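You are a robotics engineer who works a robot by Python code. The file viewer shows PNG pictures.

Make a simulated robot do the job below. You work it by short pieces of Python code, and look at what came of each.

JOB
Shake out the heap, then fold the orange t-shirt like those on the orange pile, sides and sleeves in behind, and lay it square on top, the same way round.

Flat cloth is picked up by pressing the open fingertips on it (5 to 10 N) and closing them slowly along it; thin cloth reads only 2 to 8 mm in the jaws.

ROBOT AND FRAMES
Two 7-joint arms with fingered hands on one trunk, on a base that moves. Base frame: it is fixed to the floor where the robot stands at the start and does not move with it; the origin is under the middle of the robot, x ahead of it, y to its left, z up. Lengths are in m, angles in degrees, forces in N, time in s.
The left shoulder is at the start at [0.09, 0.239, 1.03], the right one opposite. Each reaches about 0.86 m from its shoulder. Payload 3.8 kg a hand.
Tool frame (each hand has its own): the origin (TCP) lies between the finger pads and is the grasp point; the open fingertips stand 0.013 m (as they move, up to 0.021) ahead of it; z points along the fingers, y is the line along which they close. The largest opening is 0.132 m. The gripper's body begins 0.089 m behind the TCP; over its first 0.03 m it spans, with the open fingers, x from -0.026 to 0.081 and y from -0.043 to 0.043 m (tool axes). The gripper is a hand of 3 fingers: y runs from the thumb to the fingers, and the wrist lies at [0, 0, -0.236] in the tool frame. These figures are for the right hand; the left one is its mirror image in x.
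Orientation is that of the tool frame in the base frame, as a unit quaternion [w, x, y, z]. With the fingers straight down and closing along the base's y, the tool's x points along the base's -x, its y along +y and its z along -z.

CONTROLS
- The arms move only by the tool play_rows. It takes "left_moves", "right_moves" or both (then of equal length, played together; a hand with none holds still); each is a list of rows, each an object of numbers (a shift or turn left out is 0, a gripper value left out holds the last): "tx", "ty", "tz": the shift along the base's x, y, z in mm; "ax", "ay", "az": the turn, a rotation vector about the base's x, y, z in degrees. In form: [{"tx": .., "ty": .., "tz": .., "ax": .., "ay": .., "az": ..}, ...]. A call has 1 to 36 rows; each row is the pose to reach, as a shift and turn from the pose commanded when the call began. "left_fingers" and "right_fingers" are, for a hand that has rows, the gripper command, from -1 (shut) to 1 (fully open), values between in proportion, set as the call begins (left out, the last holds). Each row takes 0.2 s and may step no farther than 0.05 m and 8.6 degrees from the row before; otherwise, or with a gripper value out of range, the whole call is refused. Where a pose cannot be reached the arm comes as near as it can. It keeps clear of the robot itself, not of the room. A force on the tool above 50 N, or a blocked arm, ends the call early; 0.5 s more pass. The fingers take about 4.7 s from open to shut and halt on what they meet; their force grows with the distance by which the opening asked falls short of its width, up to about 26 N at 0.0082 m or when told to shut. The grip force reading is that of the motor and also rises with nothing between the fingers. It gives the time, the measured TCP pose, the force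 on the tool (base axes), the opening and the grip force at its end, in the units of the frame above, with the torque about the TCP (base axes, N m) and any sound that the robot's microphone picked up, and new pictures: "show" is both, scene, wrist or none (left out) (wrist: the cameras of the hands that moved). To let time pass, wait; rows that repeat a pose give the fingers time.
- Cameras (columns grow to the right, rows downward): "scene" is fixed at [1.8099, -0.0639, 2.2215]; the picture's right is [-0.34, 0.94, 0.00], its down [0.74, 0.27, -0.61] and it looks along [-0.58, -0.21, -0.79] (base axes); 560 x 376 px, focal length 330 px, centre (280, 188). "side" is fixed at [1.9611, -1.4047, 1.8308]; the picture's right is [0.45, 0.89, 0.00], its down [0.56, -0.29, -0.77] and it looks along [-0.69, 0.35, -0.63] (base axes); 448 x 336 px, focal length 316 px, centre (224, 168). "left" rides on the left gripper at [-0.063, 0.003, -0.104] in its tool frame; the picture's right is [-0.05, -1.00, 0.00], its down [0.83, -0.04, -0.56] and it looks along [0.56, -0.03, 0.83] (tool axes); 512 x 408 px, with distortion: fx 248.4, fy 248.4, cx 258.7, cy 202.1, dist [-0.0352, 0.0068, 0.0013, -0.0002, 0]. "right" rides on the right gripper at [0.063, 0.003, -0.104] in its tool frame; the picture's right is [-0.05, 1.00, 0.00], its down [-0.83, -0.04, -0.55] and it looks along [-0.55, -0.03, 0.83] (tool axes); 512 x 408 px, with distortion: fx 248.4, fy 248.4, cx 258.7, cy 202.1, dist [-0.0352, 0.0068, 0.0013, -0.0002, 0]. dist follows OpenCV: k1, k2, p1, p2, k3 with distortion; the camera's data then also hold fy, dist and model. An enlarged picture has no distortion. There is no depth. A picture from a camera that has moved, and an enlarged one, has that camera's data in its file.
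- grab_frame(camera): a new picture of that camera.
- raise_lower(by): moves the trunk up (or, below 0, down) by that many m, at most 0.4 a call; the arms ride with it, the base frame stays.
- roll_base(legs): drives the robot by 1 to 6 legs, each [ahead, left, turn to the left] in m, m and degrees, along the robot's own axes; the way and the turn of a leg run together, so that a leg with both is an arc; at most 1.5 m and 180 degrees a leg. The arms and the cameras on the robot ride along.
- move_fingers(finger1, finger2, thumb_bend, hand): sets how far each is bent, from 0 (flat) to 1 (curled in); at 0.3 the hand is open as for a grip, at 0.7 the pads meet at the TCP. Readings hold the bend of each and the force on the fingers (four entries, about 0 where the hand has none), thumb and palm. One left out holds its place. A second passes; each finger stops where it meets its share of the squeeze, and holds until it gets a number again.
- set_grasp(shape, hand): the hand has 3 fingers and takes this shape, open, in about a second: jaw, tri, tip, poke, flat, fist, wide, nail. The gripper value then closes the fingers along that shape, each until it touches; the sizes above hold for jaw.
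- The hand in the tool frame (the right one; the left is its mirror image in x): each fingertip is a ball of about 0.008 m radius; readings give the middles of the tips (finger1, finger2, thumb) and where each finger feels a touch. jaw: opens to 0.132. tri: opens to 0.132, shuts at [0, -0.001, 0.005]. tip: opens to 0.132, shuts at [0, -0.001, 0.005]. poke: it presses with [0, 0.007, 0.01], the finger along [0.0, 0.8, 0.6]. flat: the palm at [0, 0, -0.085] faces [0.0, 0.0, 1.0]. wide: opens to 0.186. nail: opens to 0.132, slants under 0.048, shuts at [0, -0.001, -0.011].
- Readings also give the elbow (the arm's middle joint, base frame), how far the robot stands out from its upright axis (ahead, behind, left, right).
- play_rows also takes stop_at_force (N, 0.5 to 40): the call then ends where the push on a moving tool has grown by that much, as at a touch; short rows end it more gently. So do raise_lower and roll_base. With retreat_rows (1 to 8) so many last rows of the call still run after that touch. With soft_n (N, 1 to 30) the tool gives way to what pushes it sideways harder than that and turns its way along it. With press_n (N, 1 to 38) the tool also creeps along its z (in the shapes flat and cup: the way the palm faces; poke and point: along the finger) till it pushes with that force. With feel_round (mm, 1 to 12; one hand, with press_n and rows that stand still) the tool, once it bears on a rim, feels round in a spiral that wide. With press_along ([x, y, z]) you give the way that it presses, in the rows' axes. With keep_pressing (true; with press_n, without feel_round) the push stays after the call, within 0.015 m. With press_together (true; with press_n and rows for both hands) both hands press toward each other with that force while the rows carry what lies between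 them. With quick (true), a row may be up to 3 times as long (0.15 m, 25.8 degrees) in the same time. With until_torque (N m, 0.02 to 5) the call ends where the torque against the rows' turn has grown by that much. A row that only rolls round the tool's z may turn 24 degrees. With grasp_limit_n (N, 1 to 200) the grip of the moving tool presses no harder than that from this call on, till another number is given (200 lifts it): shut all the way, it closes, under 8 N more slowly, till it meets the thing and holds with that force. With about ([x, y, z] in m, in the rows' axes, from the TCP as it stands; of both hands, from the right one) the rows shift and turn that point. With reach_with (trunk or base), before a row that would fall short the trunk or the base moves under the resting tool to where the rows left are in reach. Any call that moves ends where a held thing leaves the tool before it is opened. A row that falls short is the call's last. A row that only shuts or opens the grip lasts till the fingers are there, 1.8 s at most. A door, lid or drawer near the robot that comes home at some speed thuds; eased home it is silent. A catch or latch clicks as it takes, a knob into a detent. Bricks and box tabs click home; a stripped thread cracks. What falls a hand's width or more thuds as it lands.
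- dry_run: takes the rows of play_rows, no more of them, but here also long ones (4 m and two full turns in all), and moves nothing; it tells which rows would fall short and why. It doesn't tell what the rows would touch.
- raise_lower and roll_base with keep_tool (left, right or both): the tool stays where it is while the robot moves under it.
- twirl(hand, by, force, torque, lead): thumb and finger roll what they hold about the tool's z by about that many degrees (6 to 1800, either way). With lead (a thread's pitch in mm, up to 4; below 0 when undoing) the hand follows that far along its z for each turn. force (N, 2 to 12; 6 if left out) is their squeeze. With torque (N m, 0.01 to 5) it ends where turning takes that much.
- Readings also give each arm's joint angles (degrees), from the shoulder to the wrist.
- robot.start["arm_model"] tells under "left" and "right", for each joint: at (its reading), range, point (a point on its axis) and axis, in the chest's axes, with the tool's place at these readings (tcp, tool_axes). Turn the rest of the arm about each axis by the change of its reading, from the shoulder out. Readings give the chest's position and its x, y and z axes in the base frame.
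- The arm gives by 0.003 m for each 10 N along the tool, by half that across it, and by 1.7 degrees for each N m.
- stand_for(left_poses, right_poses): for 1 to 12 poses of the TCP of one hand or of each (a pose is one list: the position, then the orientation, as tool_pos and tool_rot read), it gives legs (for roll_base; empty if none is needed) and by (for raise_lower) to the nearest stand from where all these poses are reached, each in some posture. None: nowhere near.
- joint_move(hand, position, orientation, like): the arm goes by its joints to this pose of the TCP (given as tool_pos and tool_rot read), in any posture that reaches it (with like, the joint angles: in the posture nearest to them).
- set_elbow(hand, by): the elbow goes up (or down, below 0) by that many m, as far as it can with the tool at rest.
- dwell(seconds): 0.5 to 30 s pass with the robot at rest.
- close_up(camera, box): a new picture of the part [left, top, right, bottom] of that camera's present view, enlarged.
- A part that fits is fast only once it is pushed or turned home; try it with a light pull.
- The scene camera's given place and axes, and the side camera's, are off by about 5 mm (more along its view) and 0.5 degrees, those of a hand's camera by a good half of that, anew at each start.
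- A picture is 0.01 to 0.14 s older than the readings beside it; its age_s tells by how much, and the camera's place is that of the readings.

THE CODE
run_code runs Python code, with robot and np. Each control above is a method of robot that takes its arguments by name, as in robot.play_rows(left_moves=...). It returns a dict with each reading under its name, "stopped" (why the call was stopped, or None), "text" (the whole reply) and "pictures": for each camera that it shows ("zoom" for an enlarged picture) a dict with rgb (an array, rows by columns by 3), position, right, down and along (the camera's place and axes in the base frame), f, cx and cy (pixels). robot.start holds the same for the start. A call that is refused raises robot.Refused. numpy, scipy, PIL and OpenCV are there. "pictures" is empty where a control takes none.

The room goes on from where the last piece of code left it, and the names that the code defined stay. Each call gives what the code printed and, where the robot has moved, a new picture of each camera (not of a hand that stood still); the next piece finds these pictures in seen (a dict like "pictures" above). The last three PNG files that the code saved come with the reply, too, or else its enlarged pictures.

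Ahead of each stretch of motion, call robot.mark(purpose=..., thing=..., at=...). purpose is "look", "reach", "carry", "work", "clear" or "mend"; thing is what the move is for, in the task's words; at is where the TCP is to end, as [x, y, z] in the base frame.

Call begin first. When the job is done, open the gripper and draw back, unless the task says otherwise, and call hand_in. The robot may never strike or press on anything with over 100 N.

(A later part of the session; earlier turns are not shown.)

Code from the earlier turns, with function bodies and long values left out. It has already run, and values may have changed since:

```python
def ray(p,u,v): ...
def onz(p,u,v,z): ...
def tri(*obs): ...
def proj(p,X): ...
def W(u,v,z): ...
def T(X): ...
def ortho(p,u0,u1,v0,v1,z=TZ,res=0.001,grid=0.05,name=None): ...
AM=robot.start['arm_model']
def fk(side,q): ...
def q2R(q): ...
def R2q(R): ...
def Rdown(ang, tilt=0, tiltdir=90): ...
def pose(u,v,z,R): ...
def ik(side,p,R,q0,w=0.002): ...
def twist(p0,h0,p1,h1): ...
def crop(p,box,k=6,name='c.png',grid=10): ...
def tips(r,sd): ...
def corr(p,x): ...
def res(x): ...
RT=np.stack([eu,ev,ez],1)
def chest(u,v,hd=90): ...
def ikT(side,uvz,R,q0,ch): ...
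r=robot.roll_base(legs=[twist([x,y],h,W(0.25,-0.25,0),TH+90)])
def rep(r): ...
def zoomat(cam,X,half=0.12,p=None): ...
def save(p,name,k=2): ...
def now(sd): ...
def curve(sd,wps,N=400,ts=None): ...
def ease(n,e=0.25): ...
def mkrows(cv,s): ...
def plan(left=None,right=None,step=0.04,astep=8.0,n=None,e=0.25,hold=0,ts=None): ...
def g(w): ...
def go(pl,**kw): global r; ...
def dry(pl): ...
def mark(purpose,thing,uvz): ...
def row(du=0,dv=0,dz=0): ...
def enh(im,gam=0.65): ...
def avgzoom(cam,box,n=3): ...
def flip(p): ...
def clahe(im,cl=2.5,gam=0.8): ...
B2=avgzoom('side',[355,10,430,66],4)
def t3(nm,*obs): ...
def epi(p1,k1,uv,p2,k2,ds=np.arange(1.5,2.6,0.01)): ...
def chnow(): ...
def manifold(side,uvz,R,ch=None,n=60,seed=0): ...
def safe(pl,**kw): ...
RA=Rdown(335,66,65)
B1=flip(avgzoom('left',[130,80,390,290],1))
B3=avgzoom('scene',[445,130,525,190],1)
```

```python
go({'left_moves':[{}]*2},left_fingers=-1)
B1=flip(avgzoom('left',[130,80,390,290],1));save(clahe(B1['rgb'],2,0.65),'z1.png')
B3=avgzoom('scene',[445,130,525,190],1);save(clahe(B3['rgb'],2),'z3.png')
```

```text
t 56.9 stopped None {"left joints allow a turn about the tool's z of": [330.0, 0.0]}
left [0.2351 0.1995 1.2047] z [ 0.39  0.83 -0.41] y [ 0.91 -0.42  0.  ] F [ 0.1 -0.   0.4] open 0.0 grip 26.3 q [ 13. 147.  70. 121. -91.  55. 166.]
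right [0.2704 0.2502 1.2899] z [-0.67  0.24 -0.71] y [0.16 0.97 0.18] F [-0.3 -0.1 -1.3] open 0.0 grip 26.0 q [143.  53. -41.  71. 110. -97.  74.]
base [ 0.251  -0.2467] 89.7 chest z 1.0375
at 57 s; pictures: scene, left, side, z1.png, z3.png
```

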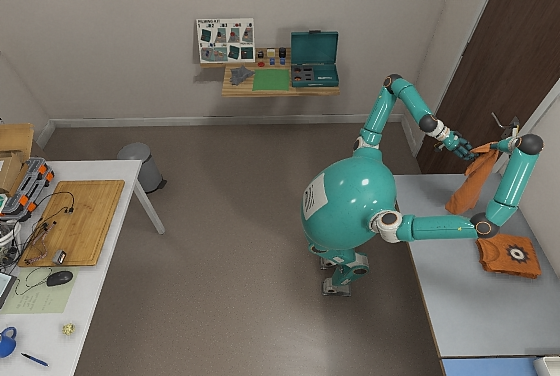

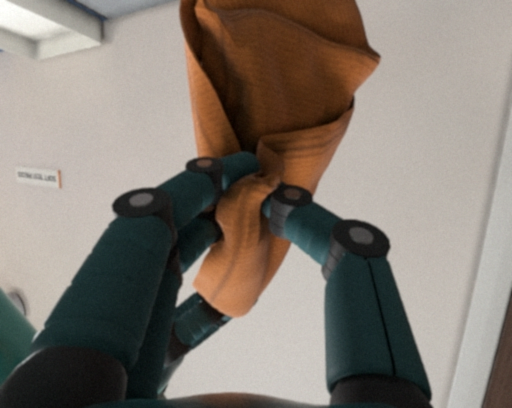

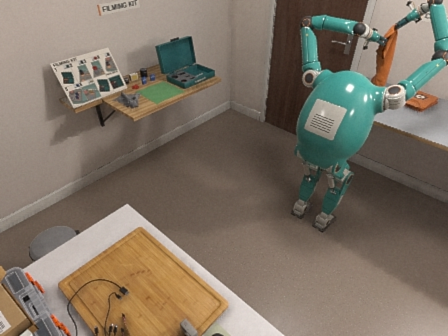

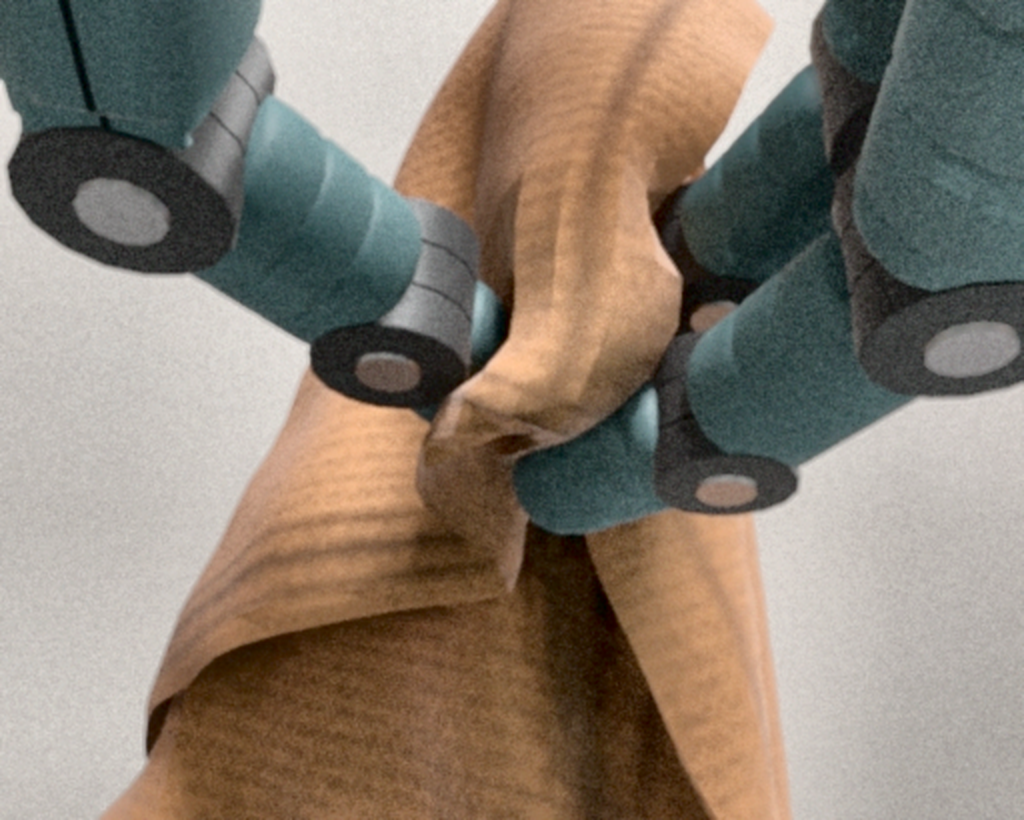

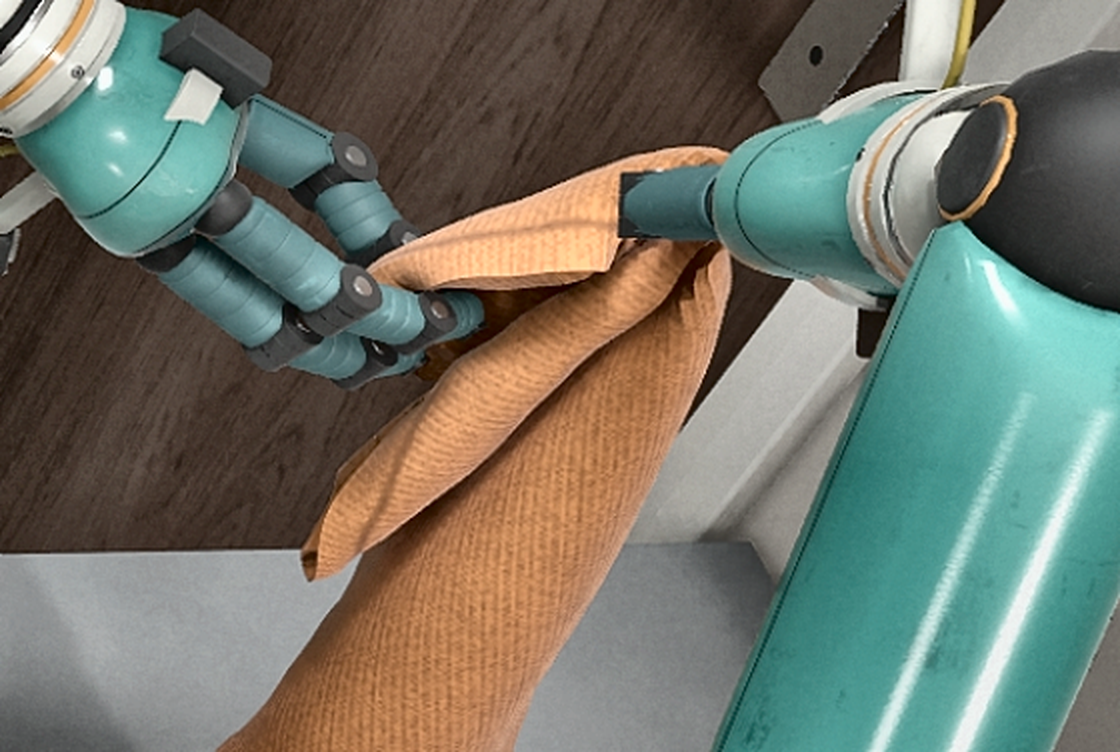

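```python
mark('work','shake out the t-shirt: hang it by one hem corner',(0.17,0.24,1.40))
safe(plan(left=[((0.185,0.20,1.255),Rdown(322,68,52)),((0.175,0.225,1.335),Rdown(308,72,38))],step=0.03))
B2=avgzoom('side',[345,0,435,70],2);B3=avgzoom('scene',[435,115,535,200],1)
save(clahe(B2['rgb'],2),'z2.png',2.4);save(clahe(B3['rgb'],2),'z3.png')
```

```text
t 59.3 stopped None {"left joints allow a turn about the tool's z of": [280.0, -100.0]}
left [0.1753 0.2252 1.3344] z [ 0.75  0.59 -0.31] y [ 0.62 -0.79 -0.  ] F [ 0.9 -0.  -1.5] open 0.0 grip 25.9 q [ -0. 134.  83.  94. -52.  49.  99.]
right [0.27   0.25   1.2902] z [-0.67  0.24 -0.71] y [0.16 0.97 0.18] F [-1.5 -0.7  0. ] open 0.0 grip 26.3 q [143.  53. -41.  72. 110. -97.  74.]
base [ 0.251  -0.2467] 89.7 chest z 1.0381
at 61 s; pictures: scene, left, side, z2.png, z3.png
```

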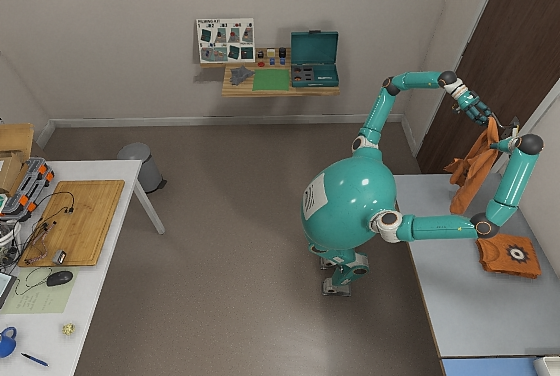

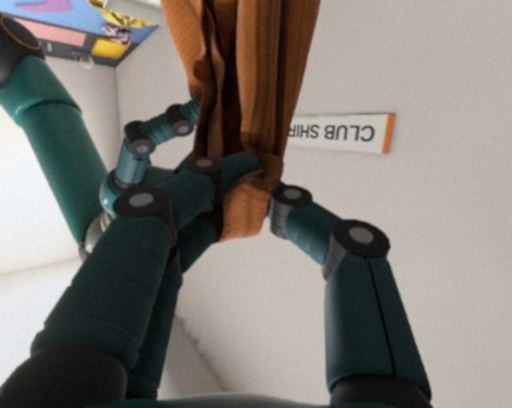

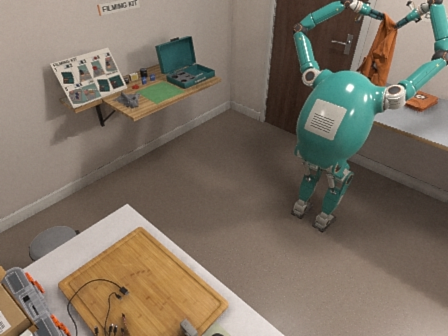

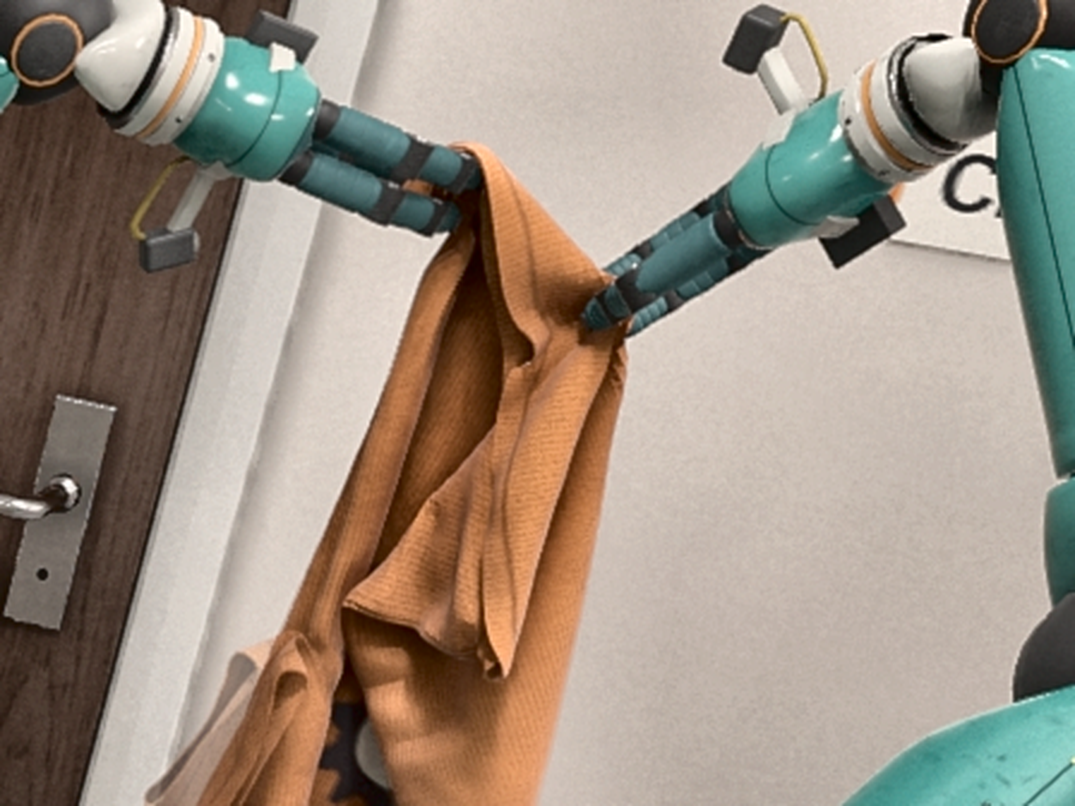

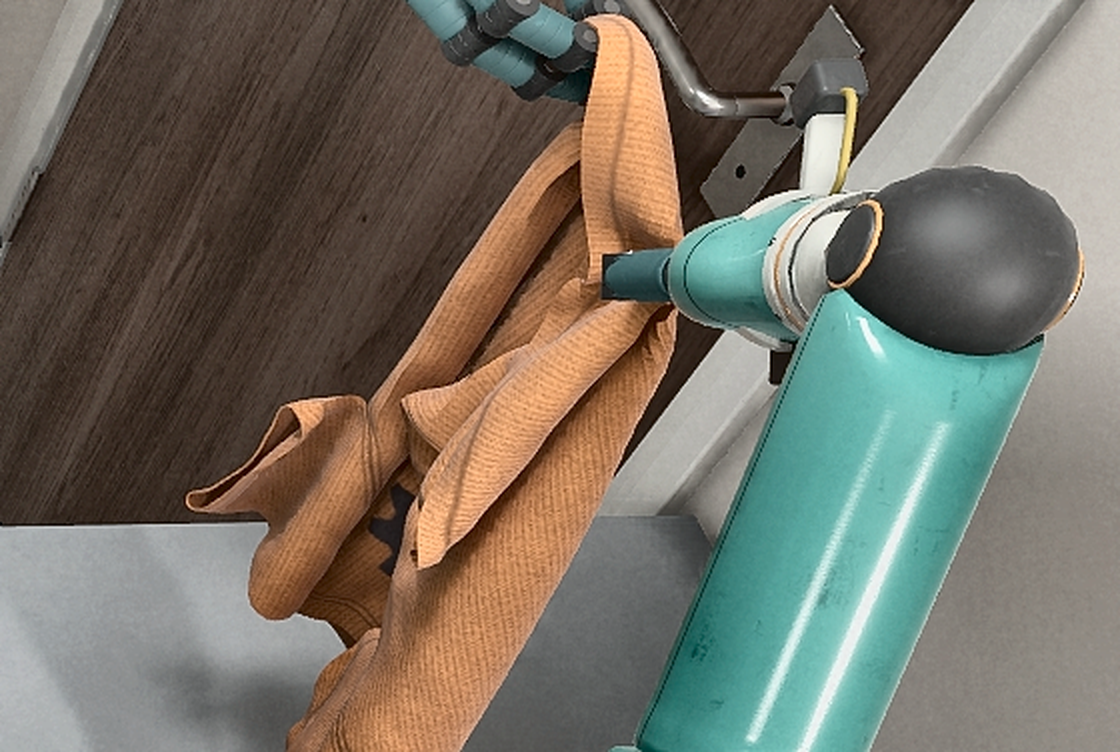

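```python
go({'right_moves':[{}]*3},right_fingers=g(0.05))
pl=plan(right=[((0.33,0.235,1.31),Rdown(80,52,160)),((0.37,0.17,1.20),Rdown(60,62,150))],step=0.035)
mark('reach','other hem corner of the orange t-shirt',(0.27,0.2,1.13))
safe(pl)
for nm,p,R in [('hi',(0.17,0.26,1.38),Rdown(295,70,25)),('hi2',(0.15,0.30,1.38),Rdown(305,70,35))]:
    print(nm)
    last=None
    for q,el in manifold('left',p,R,n=50):
        if last is None or np.abs(q-last).max()>4: print(q.round(),el.round(2))
        last=q
```

```text
t 63.8 stopped None {"right joints allow a turn about the tool's z of": [100.0, -250.0]}
left [0.175  0.2252 1.3343] z [ 0.75  0.58 -0.31] y [ 0.61 -0.79  0.  ] F [ 0.1 -0.5 -0.8] open 0.0 grip 25.5 q [ -1. 134.  83.  94. -52.  49.  98.]
right [0.2705 0.2503 1.29  ] z [-0.67  0.24 -0.71] y [0.16 0.97 0.18] F [-0.4 -0.6 -0.5] open 0.05 grip 0.0 q [143.  53. -41.  72. 110. -97.  74.]
base [ 0.251  -0.2467] 89.7 chest z 1.0381
t 66.7 stopped None {"right joints allow a turn about the tool's z of": [70.0, -290.0]}
left [0.1751 0.2251 1.3343] z [ 0.75  0.58 -0.31] y [ 0.61 -0.79  0.  ] F [ 0.2 -0.3 -0.7] open 0.0 grip 25.8 q [ -1. 134.  83.  94. -52.  49.  98.]
right [0.3697 0.1693 1.1991] z [-0.76  0.45 -0.47] y [0.51 0.86 0.  ] F [-0.4  0.3 -0.2] open 0.05 grip 0.1 q [107.  94. -20. 122. 120. -64. 103.]
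base [ 0.251  -0.2467] 89.7 chest z 1.0382
hi
[ 132.   37.   12.   76. -107.  112.   91.] [-0.02  0.15  1.16]
[ 132.   41.    6.   76.   79. -107.  -87.] [-0.04  0.14  1.16]
[ 133.   35.   15.   77. -110.  114.   91.] [-0.01  0.15  1.16]
[ 131.   45.    1.   76.   84. -103.  -87.] [-0.06  0.14  1.16]
[133.  55. -13.  77.  97. -92. -87.] [-0.11  0.12  1.18]
[133.  56. -14.  77. -82.  91.  93.] [-0.11  0.12  1.18]
[133.  56. -15.  77.  99. -91. -87.] [-0.11  0.11  1.18]
[133.  57. -16.  77. -80.  90.  93.] [-0.11  0.11  1.18]
[135.  61. -23.  77. 105. -86. -88.] [-0.13  0.1   1.19]
[138.  66. -33.  77. -68.  80.  90.] [-0.15  0.08  1.2 ]
[147.  72. -51.  77. -56.  72.  86.] [-0.17  0.05  1.22]
[151.  74. -58.  78. 128. -69. -96.] [-0.17  0.04  1.23]
[155.  75. -66.  78. -47.  67.  81.] [-0.17  0.03  1.24]
[ -19.  146.  106.   64.  137.  -69. -105.] [-0.15  0.01  1.24]
[-19. 146. 106.  64. -43.  69.  75.] [-0.15  0.01  1.24]
[156.  76. -67.  78. -47.  66.  81.] [-0.17  0.03  1.24]
[-13. 145.  95.  64. -36.  66.  72.] [-0.15 -0.01  1.25]
[167.  77. -86.  78. -36.  62.  75.] [-0.18  0.    1.26]
[ -4. 146.  80.  64. -25.  64.  67.] [-0.15 -0.02  1.26]
[ -1. 146.  74.  64. -21.  63.  64.] [-0.15 -0.03  1.27]
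hi2
[ 133.   34.   16.   75. -122.  114.   88.] [-0.01  0.15  1.16]
[ 132.   42.    4.   75. -109.  106.   92.] [-0.05  0.14  1.16]
[ 132.   44.    2.   75.   73. -104.  -87.] [-0.06  0.14  1.16]
[133.  55. -14.  75.  88. -92. -85.] [-0.11  0.12  1.18]
[134.  58. -19.  75. -88.  89.  95.] [-0.12  0.11  1.18]
[137.  64. -30.  75. 100. -82. -86.] [-0.14  0.09  1.19]
[140.  67. -37.  76. -75.  78.  93.] [-0.15  0.08  1.2 ]
[142.  69. -42.  76. 108. -76. -87.] [-0.15  0.07  1.21]
[146.  71. -50.  76. -67.  72.  91.] [-0.16  0.06  1.22]
[155.  75. -66.  76. -57.  66.  88.] [-0.17  0.03  1.24]
[156.  75. -68.  76. 123. -65. -93.] [-0.17  0.03  1.24]
[156.  75. -68.  76. -56.  65.  87.] [-0.17  0.03  1.24]
[159.  76. -73.  76. -53.  64.  86.] [-0.17  0.02  1.25]
[ -11.  146.   90.   62.  138.  -63. -103.] [-0.15 -0.01  1.25]
[-11. 146.  90.  62. -42.  63.  77.] [-0.15 -0.01  1.25]
[ -11.  146.   90.   62.  138.  -63. -103.] [-0.15 -0.01  1.25]
[-10. 146.  90.  62. -42.  63.  77.] [-0.15 -0.01  1.25]
[167.  77. -86.  76. -46.  60.  82.] [-0.17  0.    1.26]
at 67 s; pictures: scene, right, side
```

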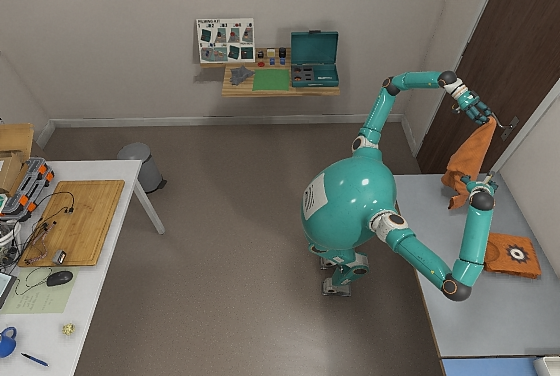

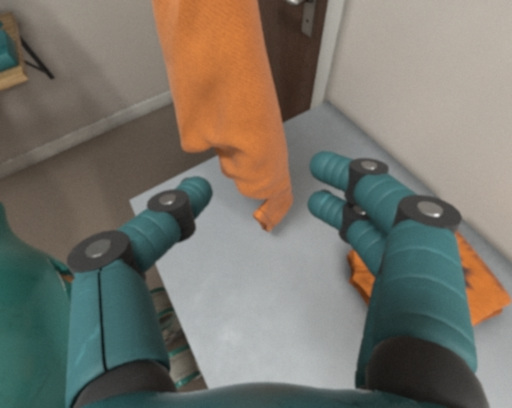

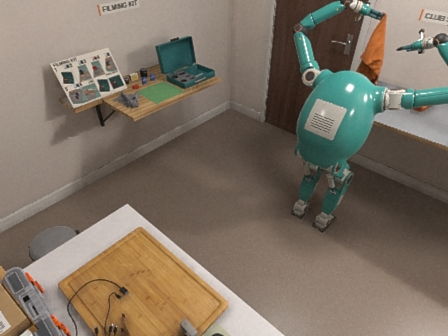

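```python
def jpath(sd,q0,q1,n=8):
    cp_,C_=chnow()
    for s_ in np.linspace(0,1,n+1):
        q=np.array(q0)*(1-s_)+np.array(q1)*s_;p,R,pts=fk(sd,q)
        print(round(s_,2),T(C_@p+cp_).round(3),(RT.T@C_@R)[:,2].round(2),(RT.T@C_@R)[:,1].round(2),T(C_@pts[3]+cp_).round(2))
jpath('left',r['left_joint angles'],[147,72,-51,77,-56,72,86])
B1=avgzoom('right',[120,0,350,240],1);B2=avgzoom('side',[340,5,430,95],1);B3=avgzoom('scene',[425,115,525,215],1)
save(clahe(B1['rgb'],2),'z1.png');save(clahe(B2['rgb'],2),'z2.png',2.4);save(clahe(B3['rgb'],2),'z3.png')
```

```text
0.0 [0.175 0.225 1.335] [ 0.75  0.58 -0.31] [ 0.62 -0.79  0.  ] [-0.2  -0.06  1.24]
0.12 [0.074 0.229 1.375] [ 0.66  0.72 -0.21] [ 0.74 -0.68 -0.01] [-0.24 -0.1   1.22]
0.25 [-0.019  0.228  1.392] [ 0.61  0.79 -0.12] [ 0.8  -0.6   0.06] [-0.26 -0.11  1.19]
0.38 [-0.082  0.235  1.385] [ 0.6   0.8  -0.06] [ 0.79 -0.59  0.15] [-0.28 -0.11  1.15]
0.5 [-0.102  0.255  1.367] [ 0.65  0.76 -0.03] [ 0.74 -0.63  0.24] [-0.29 -0.08  1.12]
0.62 [-0.073  0.281  1.355] [ 0.74  0.67 -0.03] [ 0.66 -0.7   0.27] [-0.28 -0.03  1.11]
0.75 [-0.005  0.296  1.356] [ 0.82  0.56 -0.09] [ 0.56 -0.79  0.25] [-0.25  0.01  1.12]
0.88 [0.083 0.289 1.367] [ 0.87  0.45 -0.19] [ 0.48 -0.86  0.16] [-0.21  0.04  1.16]
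1.0 [0.171 0.26  1.381] [ 0.85  0.39 -0.34] [ 0.42 -0.91  0.01] [-0.16  0.05  1.22]
at 73 s; pictures: z1.png, z2.png, z3.png
```

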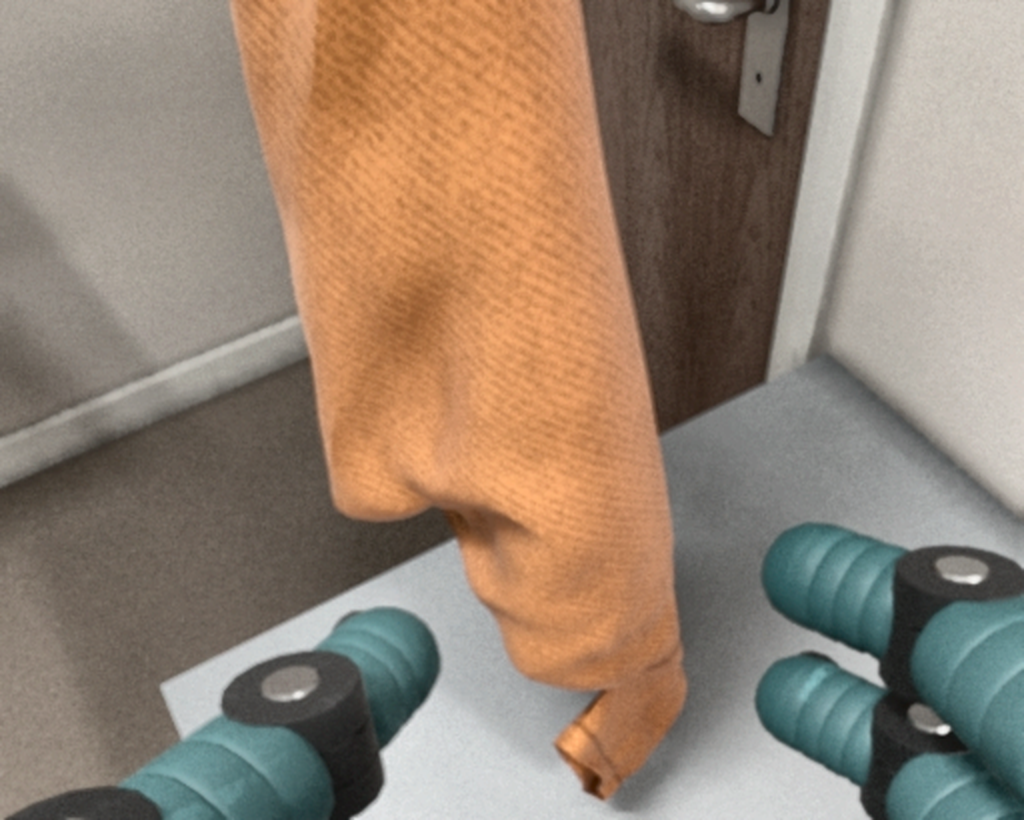

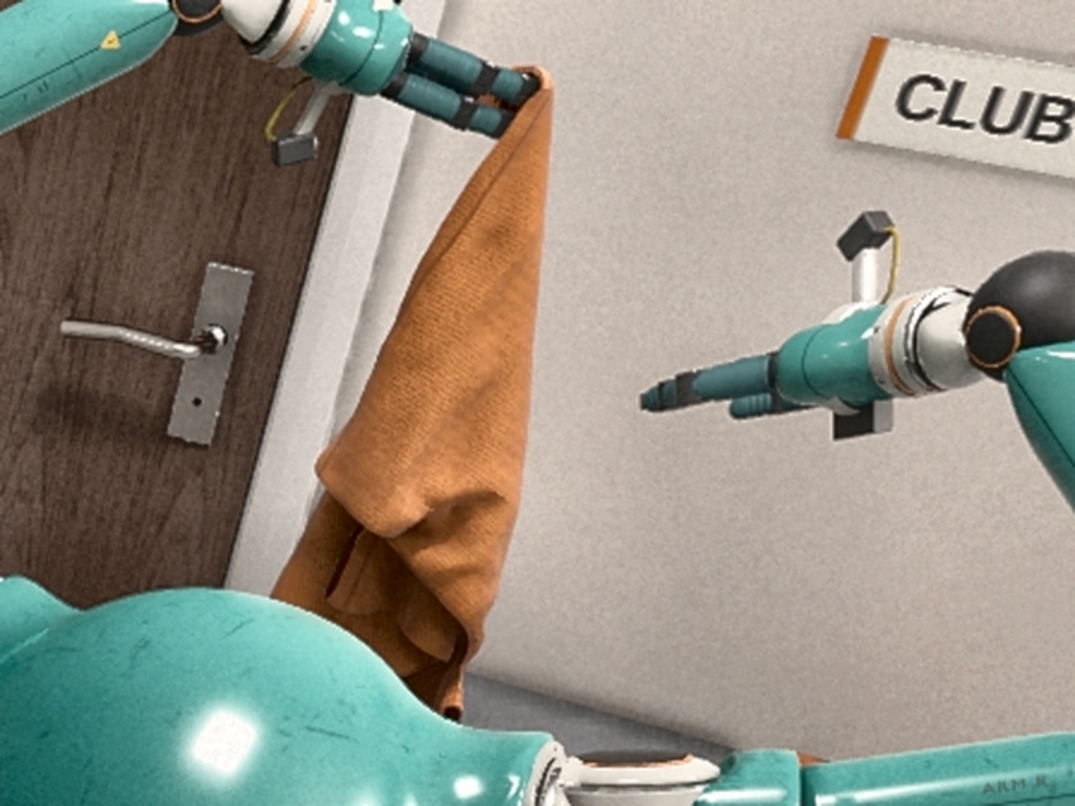

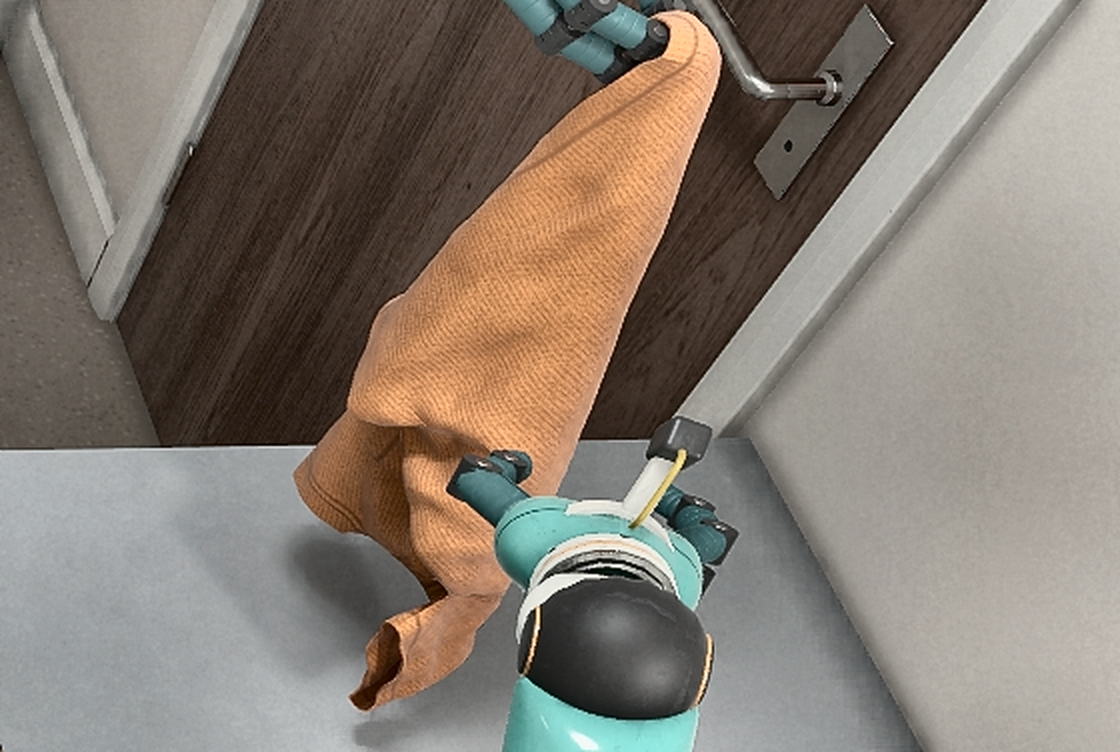

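```python
B2=avgzoom('side',[345,35,405,85],4);B3=avgzoom('scene',[438,145,498,195],1);B4=flip(avgzoom('left',[130,0,390,200],1))
save(clahe(B2['rgb'],2),'z2.png',2.4);save(clahe(B3['rgb'],2),'z3.png');save(clahe(B4['rgb'],2),'z1.png')
```

```text
at 73 s; pictures: z2.png, z3.png, z1.png
```

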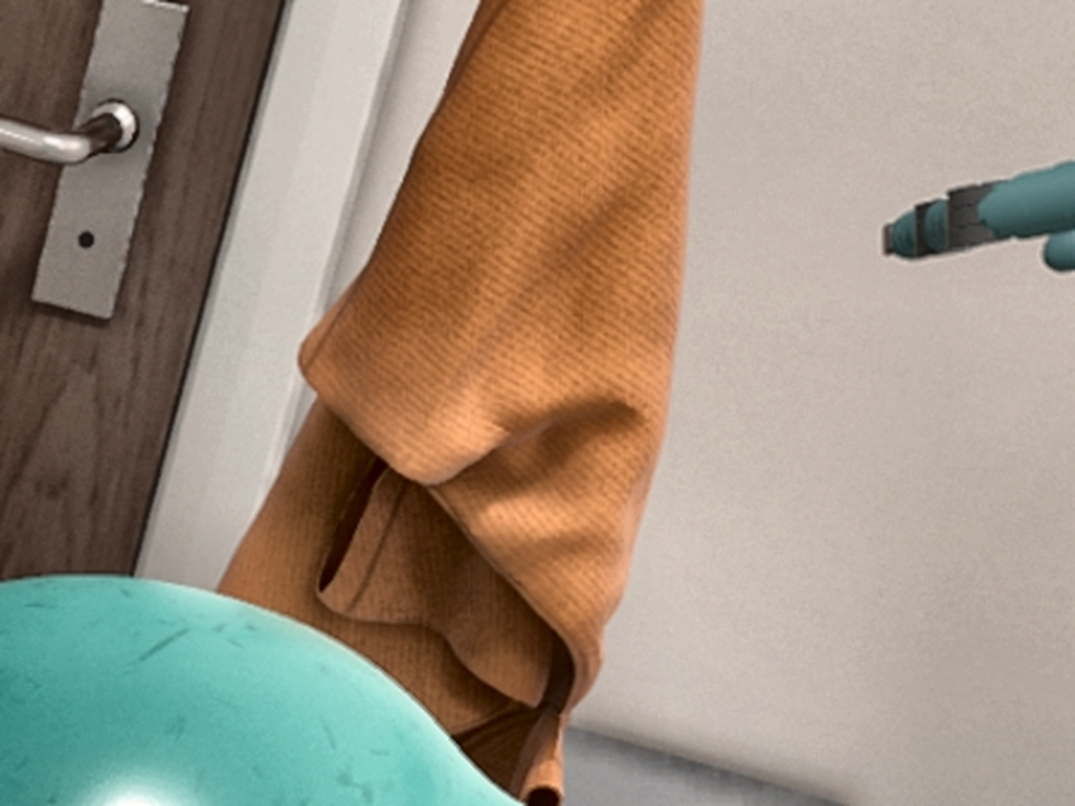

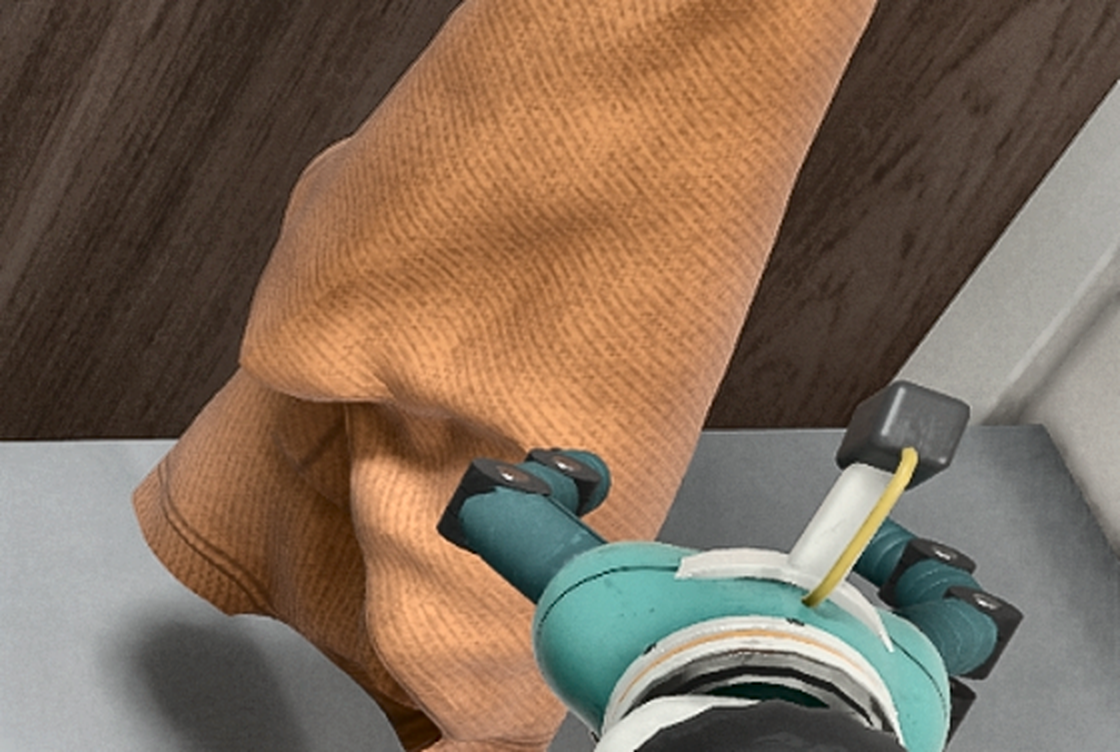

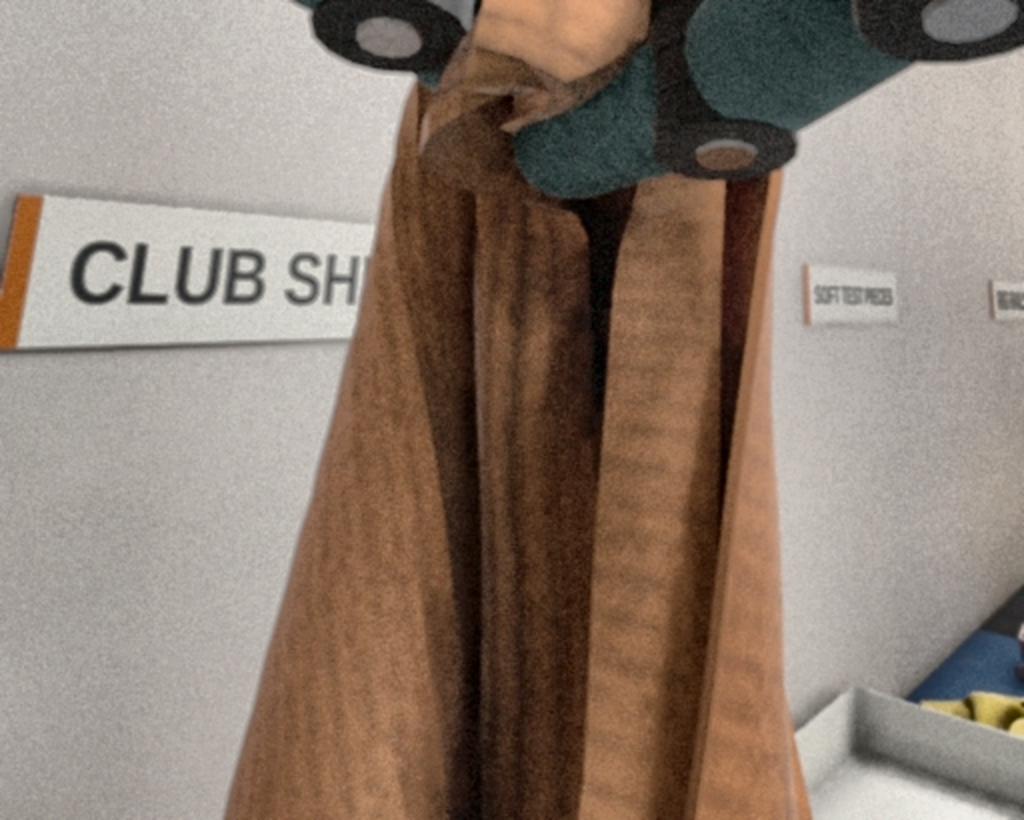

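```python
t3('B',(B2,2.4,(302,362)),(B3,2,(315,160)))
t3('lump',(B2,2.4,(425,483)),(B3,2,(250,370)),(B1,2,(345,510)))
t3('dent',(B2,2.4,(505,430)),(B3,2,(385,385)),(B1,2,(432,485)))
def show_man(sd,p,R,n=40):
    last=None
    for q,el in manifold(sd,p,R,n=n):
        if last is None or np.abs(q-last).max()>6: print(q.round(),el.round(2))
        last=q
for p,R in [((0.17,0.30,1.37),Rdown(0,85,90)),((0.15,0.30,1.37),Rdown(20,88,110)),((0.17,0.28,1.37),Rdown(35,70,60))]:
    print(p);show_man('left',p,R)
    dry(plan(left=[(p,R)]))
```

```text
B [0.1308 0.19   1.088 ] [0.0025 0.0025]
lump [0.1988 0.1581 1.067 ] [0.0054 0.0034 0.0028]
dent [0.2163 0.1879 1.0812] [0.0021 0.0028 0.0015]
(0.17, 0.3, 1.37)
[131.  -5.  16. 103. 145. 109.  82.] [0.19 0.12 1.1 ]
[ 135.  -14.   26.  103.  -44. -103. -106.] [0.23 0.09 1.1 ]
[129.   4.   8. 103. 155. 114.  91.] [0.15 0.14 1.1 ]
[138. -19.  32. 103. 131.  99.  70.] [0.25 0.06 1.1 ]
[ 140.  -22.   38.  103.  -53.  -95. -113.] [0.27 0.05 1.11]
[140. -22.  38. 104. 127.  95.  67.] [0.27 0.05 1.11]
[ 135.   41.  -27.  103. -155.  114.  135.] [-0.02  0.14  1.17]
[ 140.   48.  -37.  104.   35. -109.  -36.] [-0.05  0.12  1.2 ]
[155.  60. -62. 104.  51. -96. -22.] [-0.1   0.07  1.26]
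[ 164.   62.  -74.  104. -124.   90.  163.] [-0.11  0.04  1.28]
rows 9 left hand would fall short: row 7, 8, 9 (row 7: joint 2 at its end (1 is at the shoulder); short by 0.009 m and 6.0 degrees; another posture of the arm reaches the last pose; with reach_with the robot looks for a place from which the rows are in reach)
left fingertips at the last pose, as now bent (base frame): [[0.541, 0.444, 1.358], [0.541, 0.446, 1.382], [0.53, 0.44, 1.37]]
(0.15, 0.3, 1.37)
[131. -14.  17.  97. -62. -96. -96.] [0.23 0.09 1.08]
[131. -16.  19.  97. 116.  94.  83.] [0.24 0.08 1.08]
[130. -12.  14.  97. -60. -98. -95.] [0.22 0.1  1.08]
[134. -22.  27.  97. 110.  88.  80.] [0.26 0.06 1.08]
[ 134.  -22.   27.   97.  -70.  -88. -100.] [0.26 0.06 1.08]
[129.  -4.   6.  97. 128. 106.  90.] [0.19 0.12 1.08]
[ 157.   50.  -67.   98. -141.  114.  161.] [-0.05  0.08  1.27]
[ 157.   50.  -67.   98.   39. -114.  -19.] [-0.05  0.08  1.27]
[ 166.   53.  -80.   98. -132.  108.  168.] [-0.06  0.05  1.3 ]
[ 169.   53.  -84.   99.   50. -106.  -10.] [-0.06  0.04  1.3 ]
[ 169.   53.  -84.   99. -130.  106.  170.] [-0.06  0.04  1.3 ]
rows 12 left hand would fall short: row 8, 9, 10, 11, 12 (row 8: joint 2 at its end (1 is at the shoulder); short by 0.009 m and 8.0 degrees; another posture of the arm reaches the last pose; with reach_with the robot looks for a place from which the rows are in reach)
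left fingertips at the last pose, as now bent (base frame): [[0.519, 0.437, 1.358], [0.52, 0.439, 1.382], [0.511, 0.43, 1.37]]
(0.17, 0.28, 1.37)
[ 134.   42.   -8.   93.   55. -111.    3.] [-0.04  0.14  1.17]
[ 135.   48.  -15.   93.   62. -105.    7.] [-0.07  0.13  1.18]
[ 137.   53.  -21.   93. -113.  100. -171.] [-0.09  0.12  1.19]
[138.  56. -25.  93.  70. -97.  10.] [-0.1   0.11  1.2 ]
[ 143.   63.  -37.   94. -102.   89. -167.] [-0.13  0.08  1.22]
[ 164.  -13.   71.   94.  -50. -114.  -73.] [0.24 0.02 1.22]
[149.  67. -47.  94.  83. -83.  14.] [-0.14  0.06  1.23]
[ 169.  -14.   78.   94.  -55. -110.  -76.] [ 0.24 -0.    1.23]
[169. -14.  78.  95. 125. 110. 104.] [ 0.24 -0.    1.23]
[151.  69. -50.  94.  85. -81.  14.] [-0.15  0.05  1.24]
[ 155.   71.  -58.   94.  -92.   77. -166.] [-0.15  0.04  1.25]
[158.  72. -62.  94.  90. -74.  14.] [-0.16  0.03  1.25]
[ 164.   74.  -71.   94.  -87.   70. -166.] [-0.16  0.01  1.26]
[ -3. 146.  91.  83. 103. -63.   7.] [-0.15 -0.03  1.27]
[ 168.   74.  -77.   95.  -84.   67. -166.] [-0.16  0.    1.27]
[ -1. 146.  88.  83. 104. -62.   7.] [-0.15 -0.03  1.27]
rows 12 left hand would fall short: row 11, 12 (row 11: joint 2, 7 at its end (1 is at the shoulder); short by 0.005 m and 6.0 degrees; another posture of the arm reaches the last pose; with reach_with the robot looks for a place from which the rows are in reach)
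left fingertips at the last pose, as now bent (base frame): [[0.559, 0.422, 1.366], [0.539, 0.429, 1.377], [0.544, 0.422, 1.362]]
at 73 s; pictures: scene, side
```

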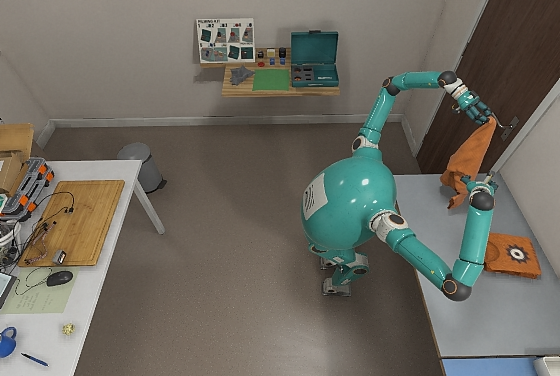

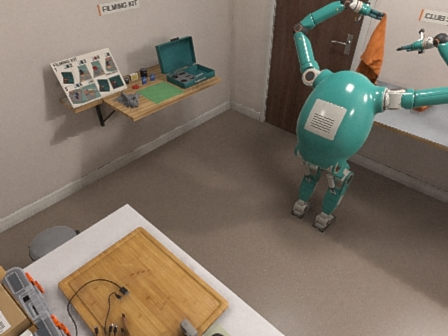

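```python
RL=Rdown(275,70,65)
print((RT.T@RL).round(2))
pl=plan(left=[((0.16,0.30,1.38),RL)]);dry(pl)
show_man('left',(0.16,0.30,1.38),RL)
```

```text
[[ 0.86  0.33  0.4 ]
 [-0.21 -0.48  0.85]
 [ 0.47 -0.81 -0.34]]
rows 9 left hand would fall short: row 7, 8, 9 (row 7: joint 2 at its end (1 is at the shoulder); short by 0.004 m and 2.0 degrees; another posture of the arm reaches the last pose; with reach_with the robot looks for a place from which the rows are in reach)
left fingertips at the last pose, as now bent (base frame): [[0.522, 0.438, 1.37], [0.543, 0.44, 1.381], [0.527, 0.442, 1.385]]
[ 135.   38.   -5.   89. -136.  114.   53.] [-0.02  0.14  1.18]
[ 140.   54.  -26.   89.   65.  -99. -116.] [-0.09  0.11  1.21]
[ 140.   55.  -28.   89. -114.   98.   65.] [-0.09  0.11  1.21]
[158.  -9.  61.  90. 136. 114.  -9.] [0.22 0.05 1.21]
[ 158.   -9.   61.   90.  -44. -114.  171.] [0.22 0.05 1.21]
[ 142.   58.  -32.   89.   69.  -95. -114.] [-0.1   0.1   1.21]
[ 150.   65.  -47.   90.   78.  -86. -111.] [-0.13  0.07  1.24]
[ 169.  -13.   78.   90.  -57. -105.  162.] [ 0.24 -0.    1.24]
[169. -13.  78.  90. 123. 105. -18.] [ 0.24 -0.    1.24]
[164.  71. -71.  90. -91.  73.  70.] [-0.15  0.02  1.27]
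at 73 s; pictures: scene, side
```

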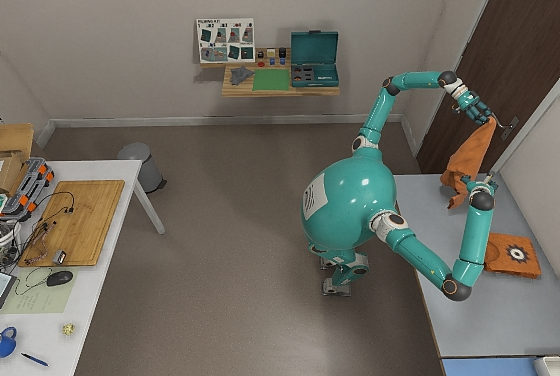

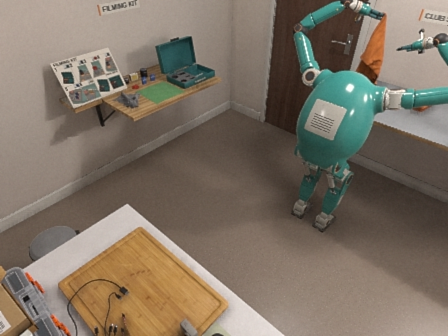

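```python
mark('work','shake out the t-shirt: unwrap the other hem corner',(0.16,0.30,1.38))
try:
    r=robot.joint_move(hand='left',position=[float(x) for x in W(0.16,0.30,1.38)],orientation=R2q(RL),like=[145,61,-38,89,-107,91,67]);rep(r)
except robot.Refused as e: print('refused',e)
```

```text
refused it found no way there; nothing moved
at 73 s; pictures: scene, side
```

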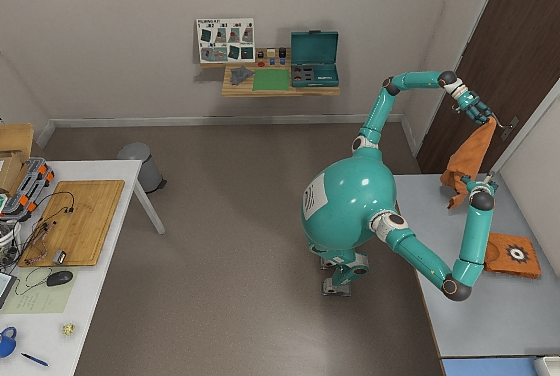

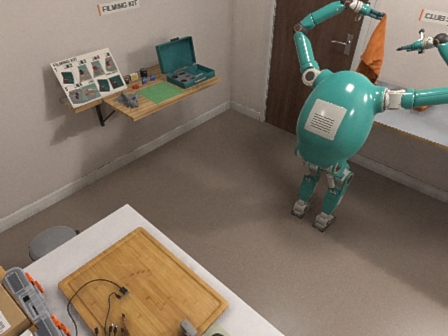

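```python
RL=Rdown(240,72,48)
pl=plan(left=[((0.155,0.255,1.39),RL)])
safe(pl)
sh=[row(0,0,0.03),row(0,-0.03,-0.035),row(0,0.0,0.04),row(0,-0.03,-0.035),row(0,0,0.03),row(),row(),row(),row(),row(),row()]
print(robot.dry_run(left_moves=sh)['text'])
B1=avgzoom('right',[60,0,420,280],1);B2=avgzoom('side',[335,0,435,95],1);B3=avgzoom('scene',[420,100,530,215],1)
save(clahe(B1['rgb'],2),'z1.png');save(clahe(B2['rgb'],2),'z2.png',2.4);save(clahe(B3['rgb'],2),'z3.png')
```

```text
t 75.3 stopped None {"left joints allow a turn about the tool's z of": [200.0, -150.0]}
left [0.1552 0.2545 1.3907] z [ 0.63  0.71 -0.31] y [-0.05 -0.36 -0.93] F [ 0.2 -0.2 -0.6] open 0.0 grip 25.7 q [ -1. 141.  89.  80. -62.  59.  27.]
right [0.3696 0.1696 1.1996] z [-0.76  0.44 -0.47] y [0.5  0.86 0.  ] F [ 0.   0.  -0.1] open 0.05 grip 0.0 q [108.  93. -20. 122. 120. -64. 103.]
base [ 0.251  -0.2467] 89.7 chest z 1.0376
every row is in reach
left fingertips at the last pose, as now bent (base frame): [[0.532, 0.399, 1.384], [0.555, 0.391, 1.388], [0.542, 0.398, 1.396]]
at 78 s; pictures: scene, left, side, z1.png, z2.png, z3.png
```

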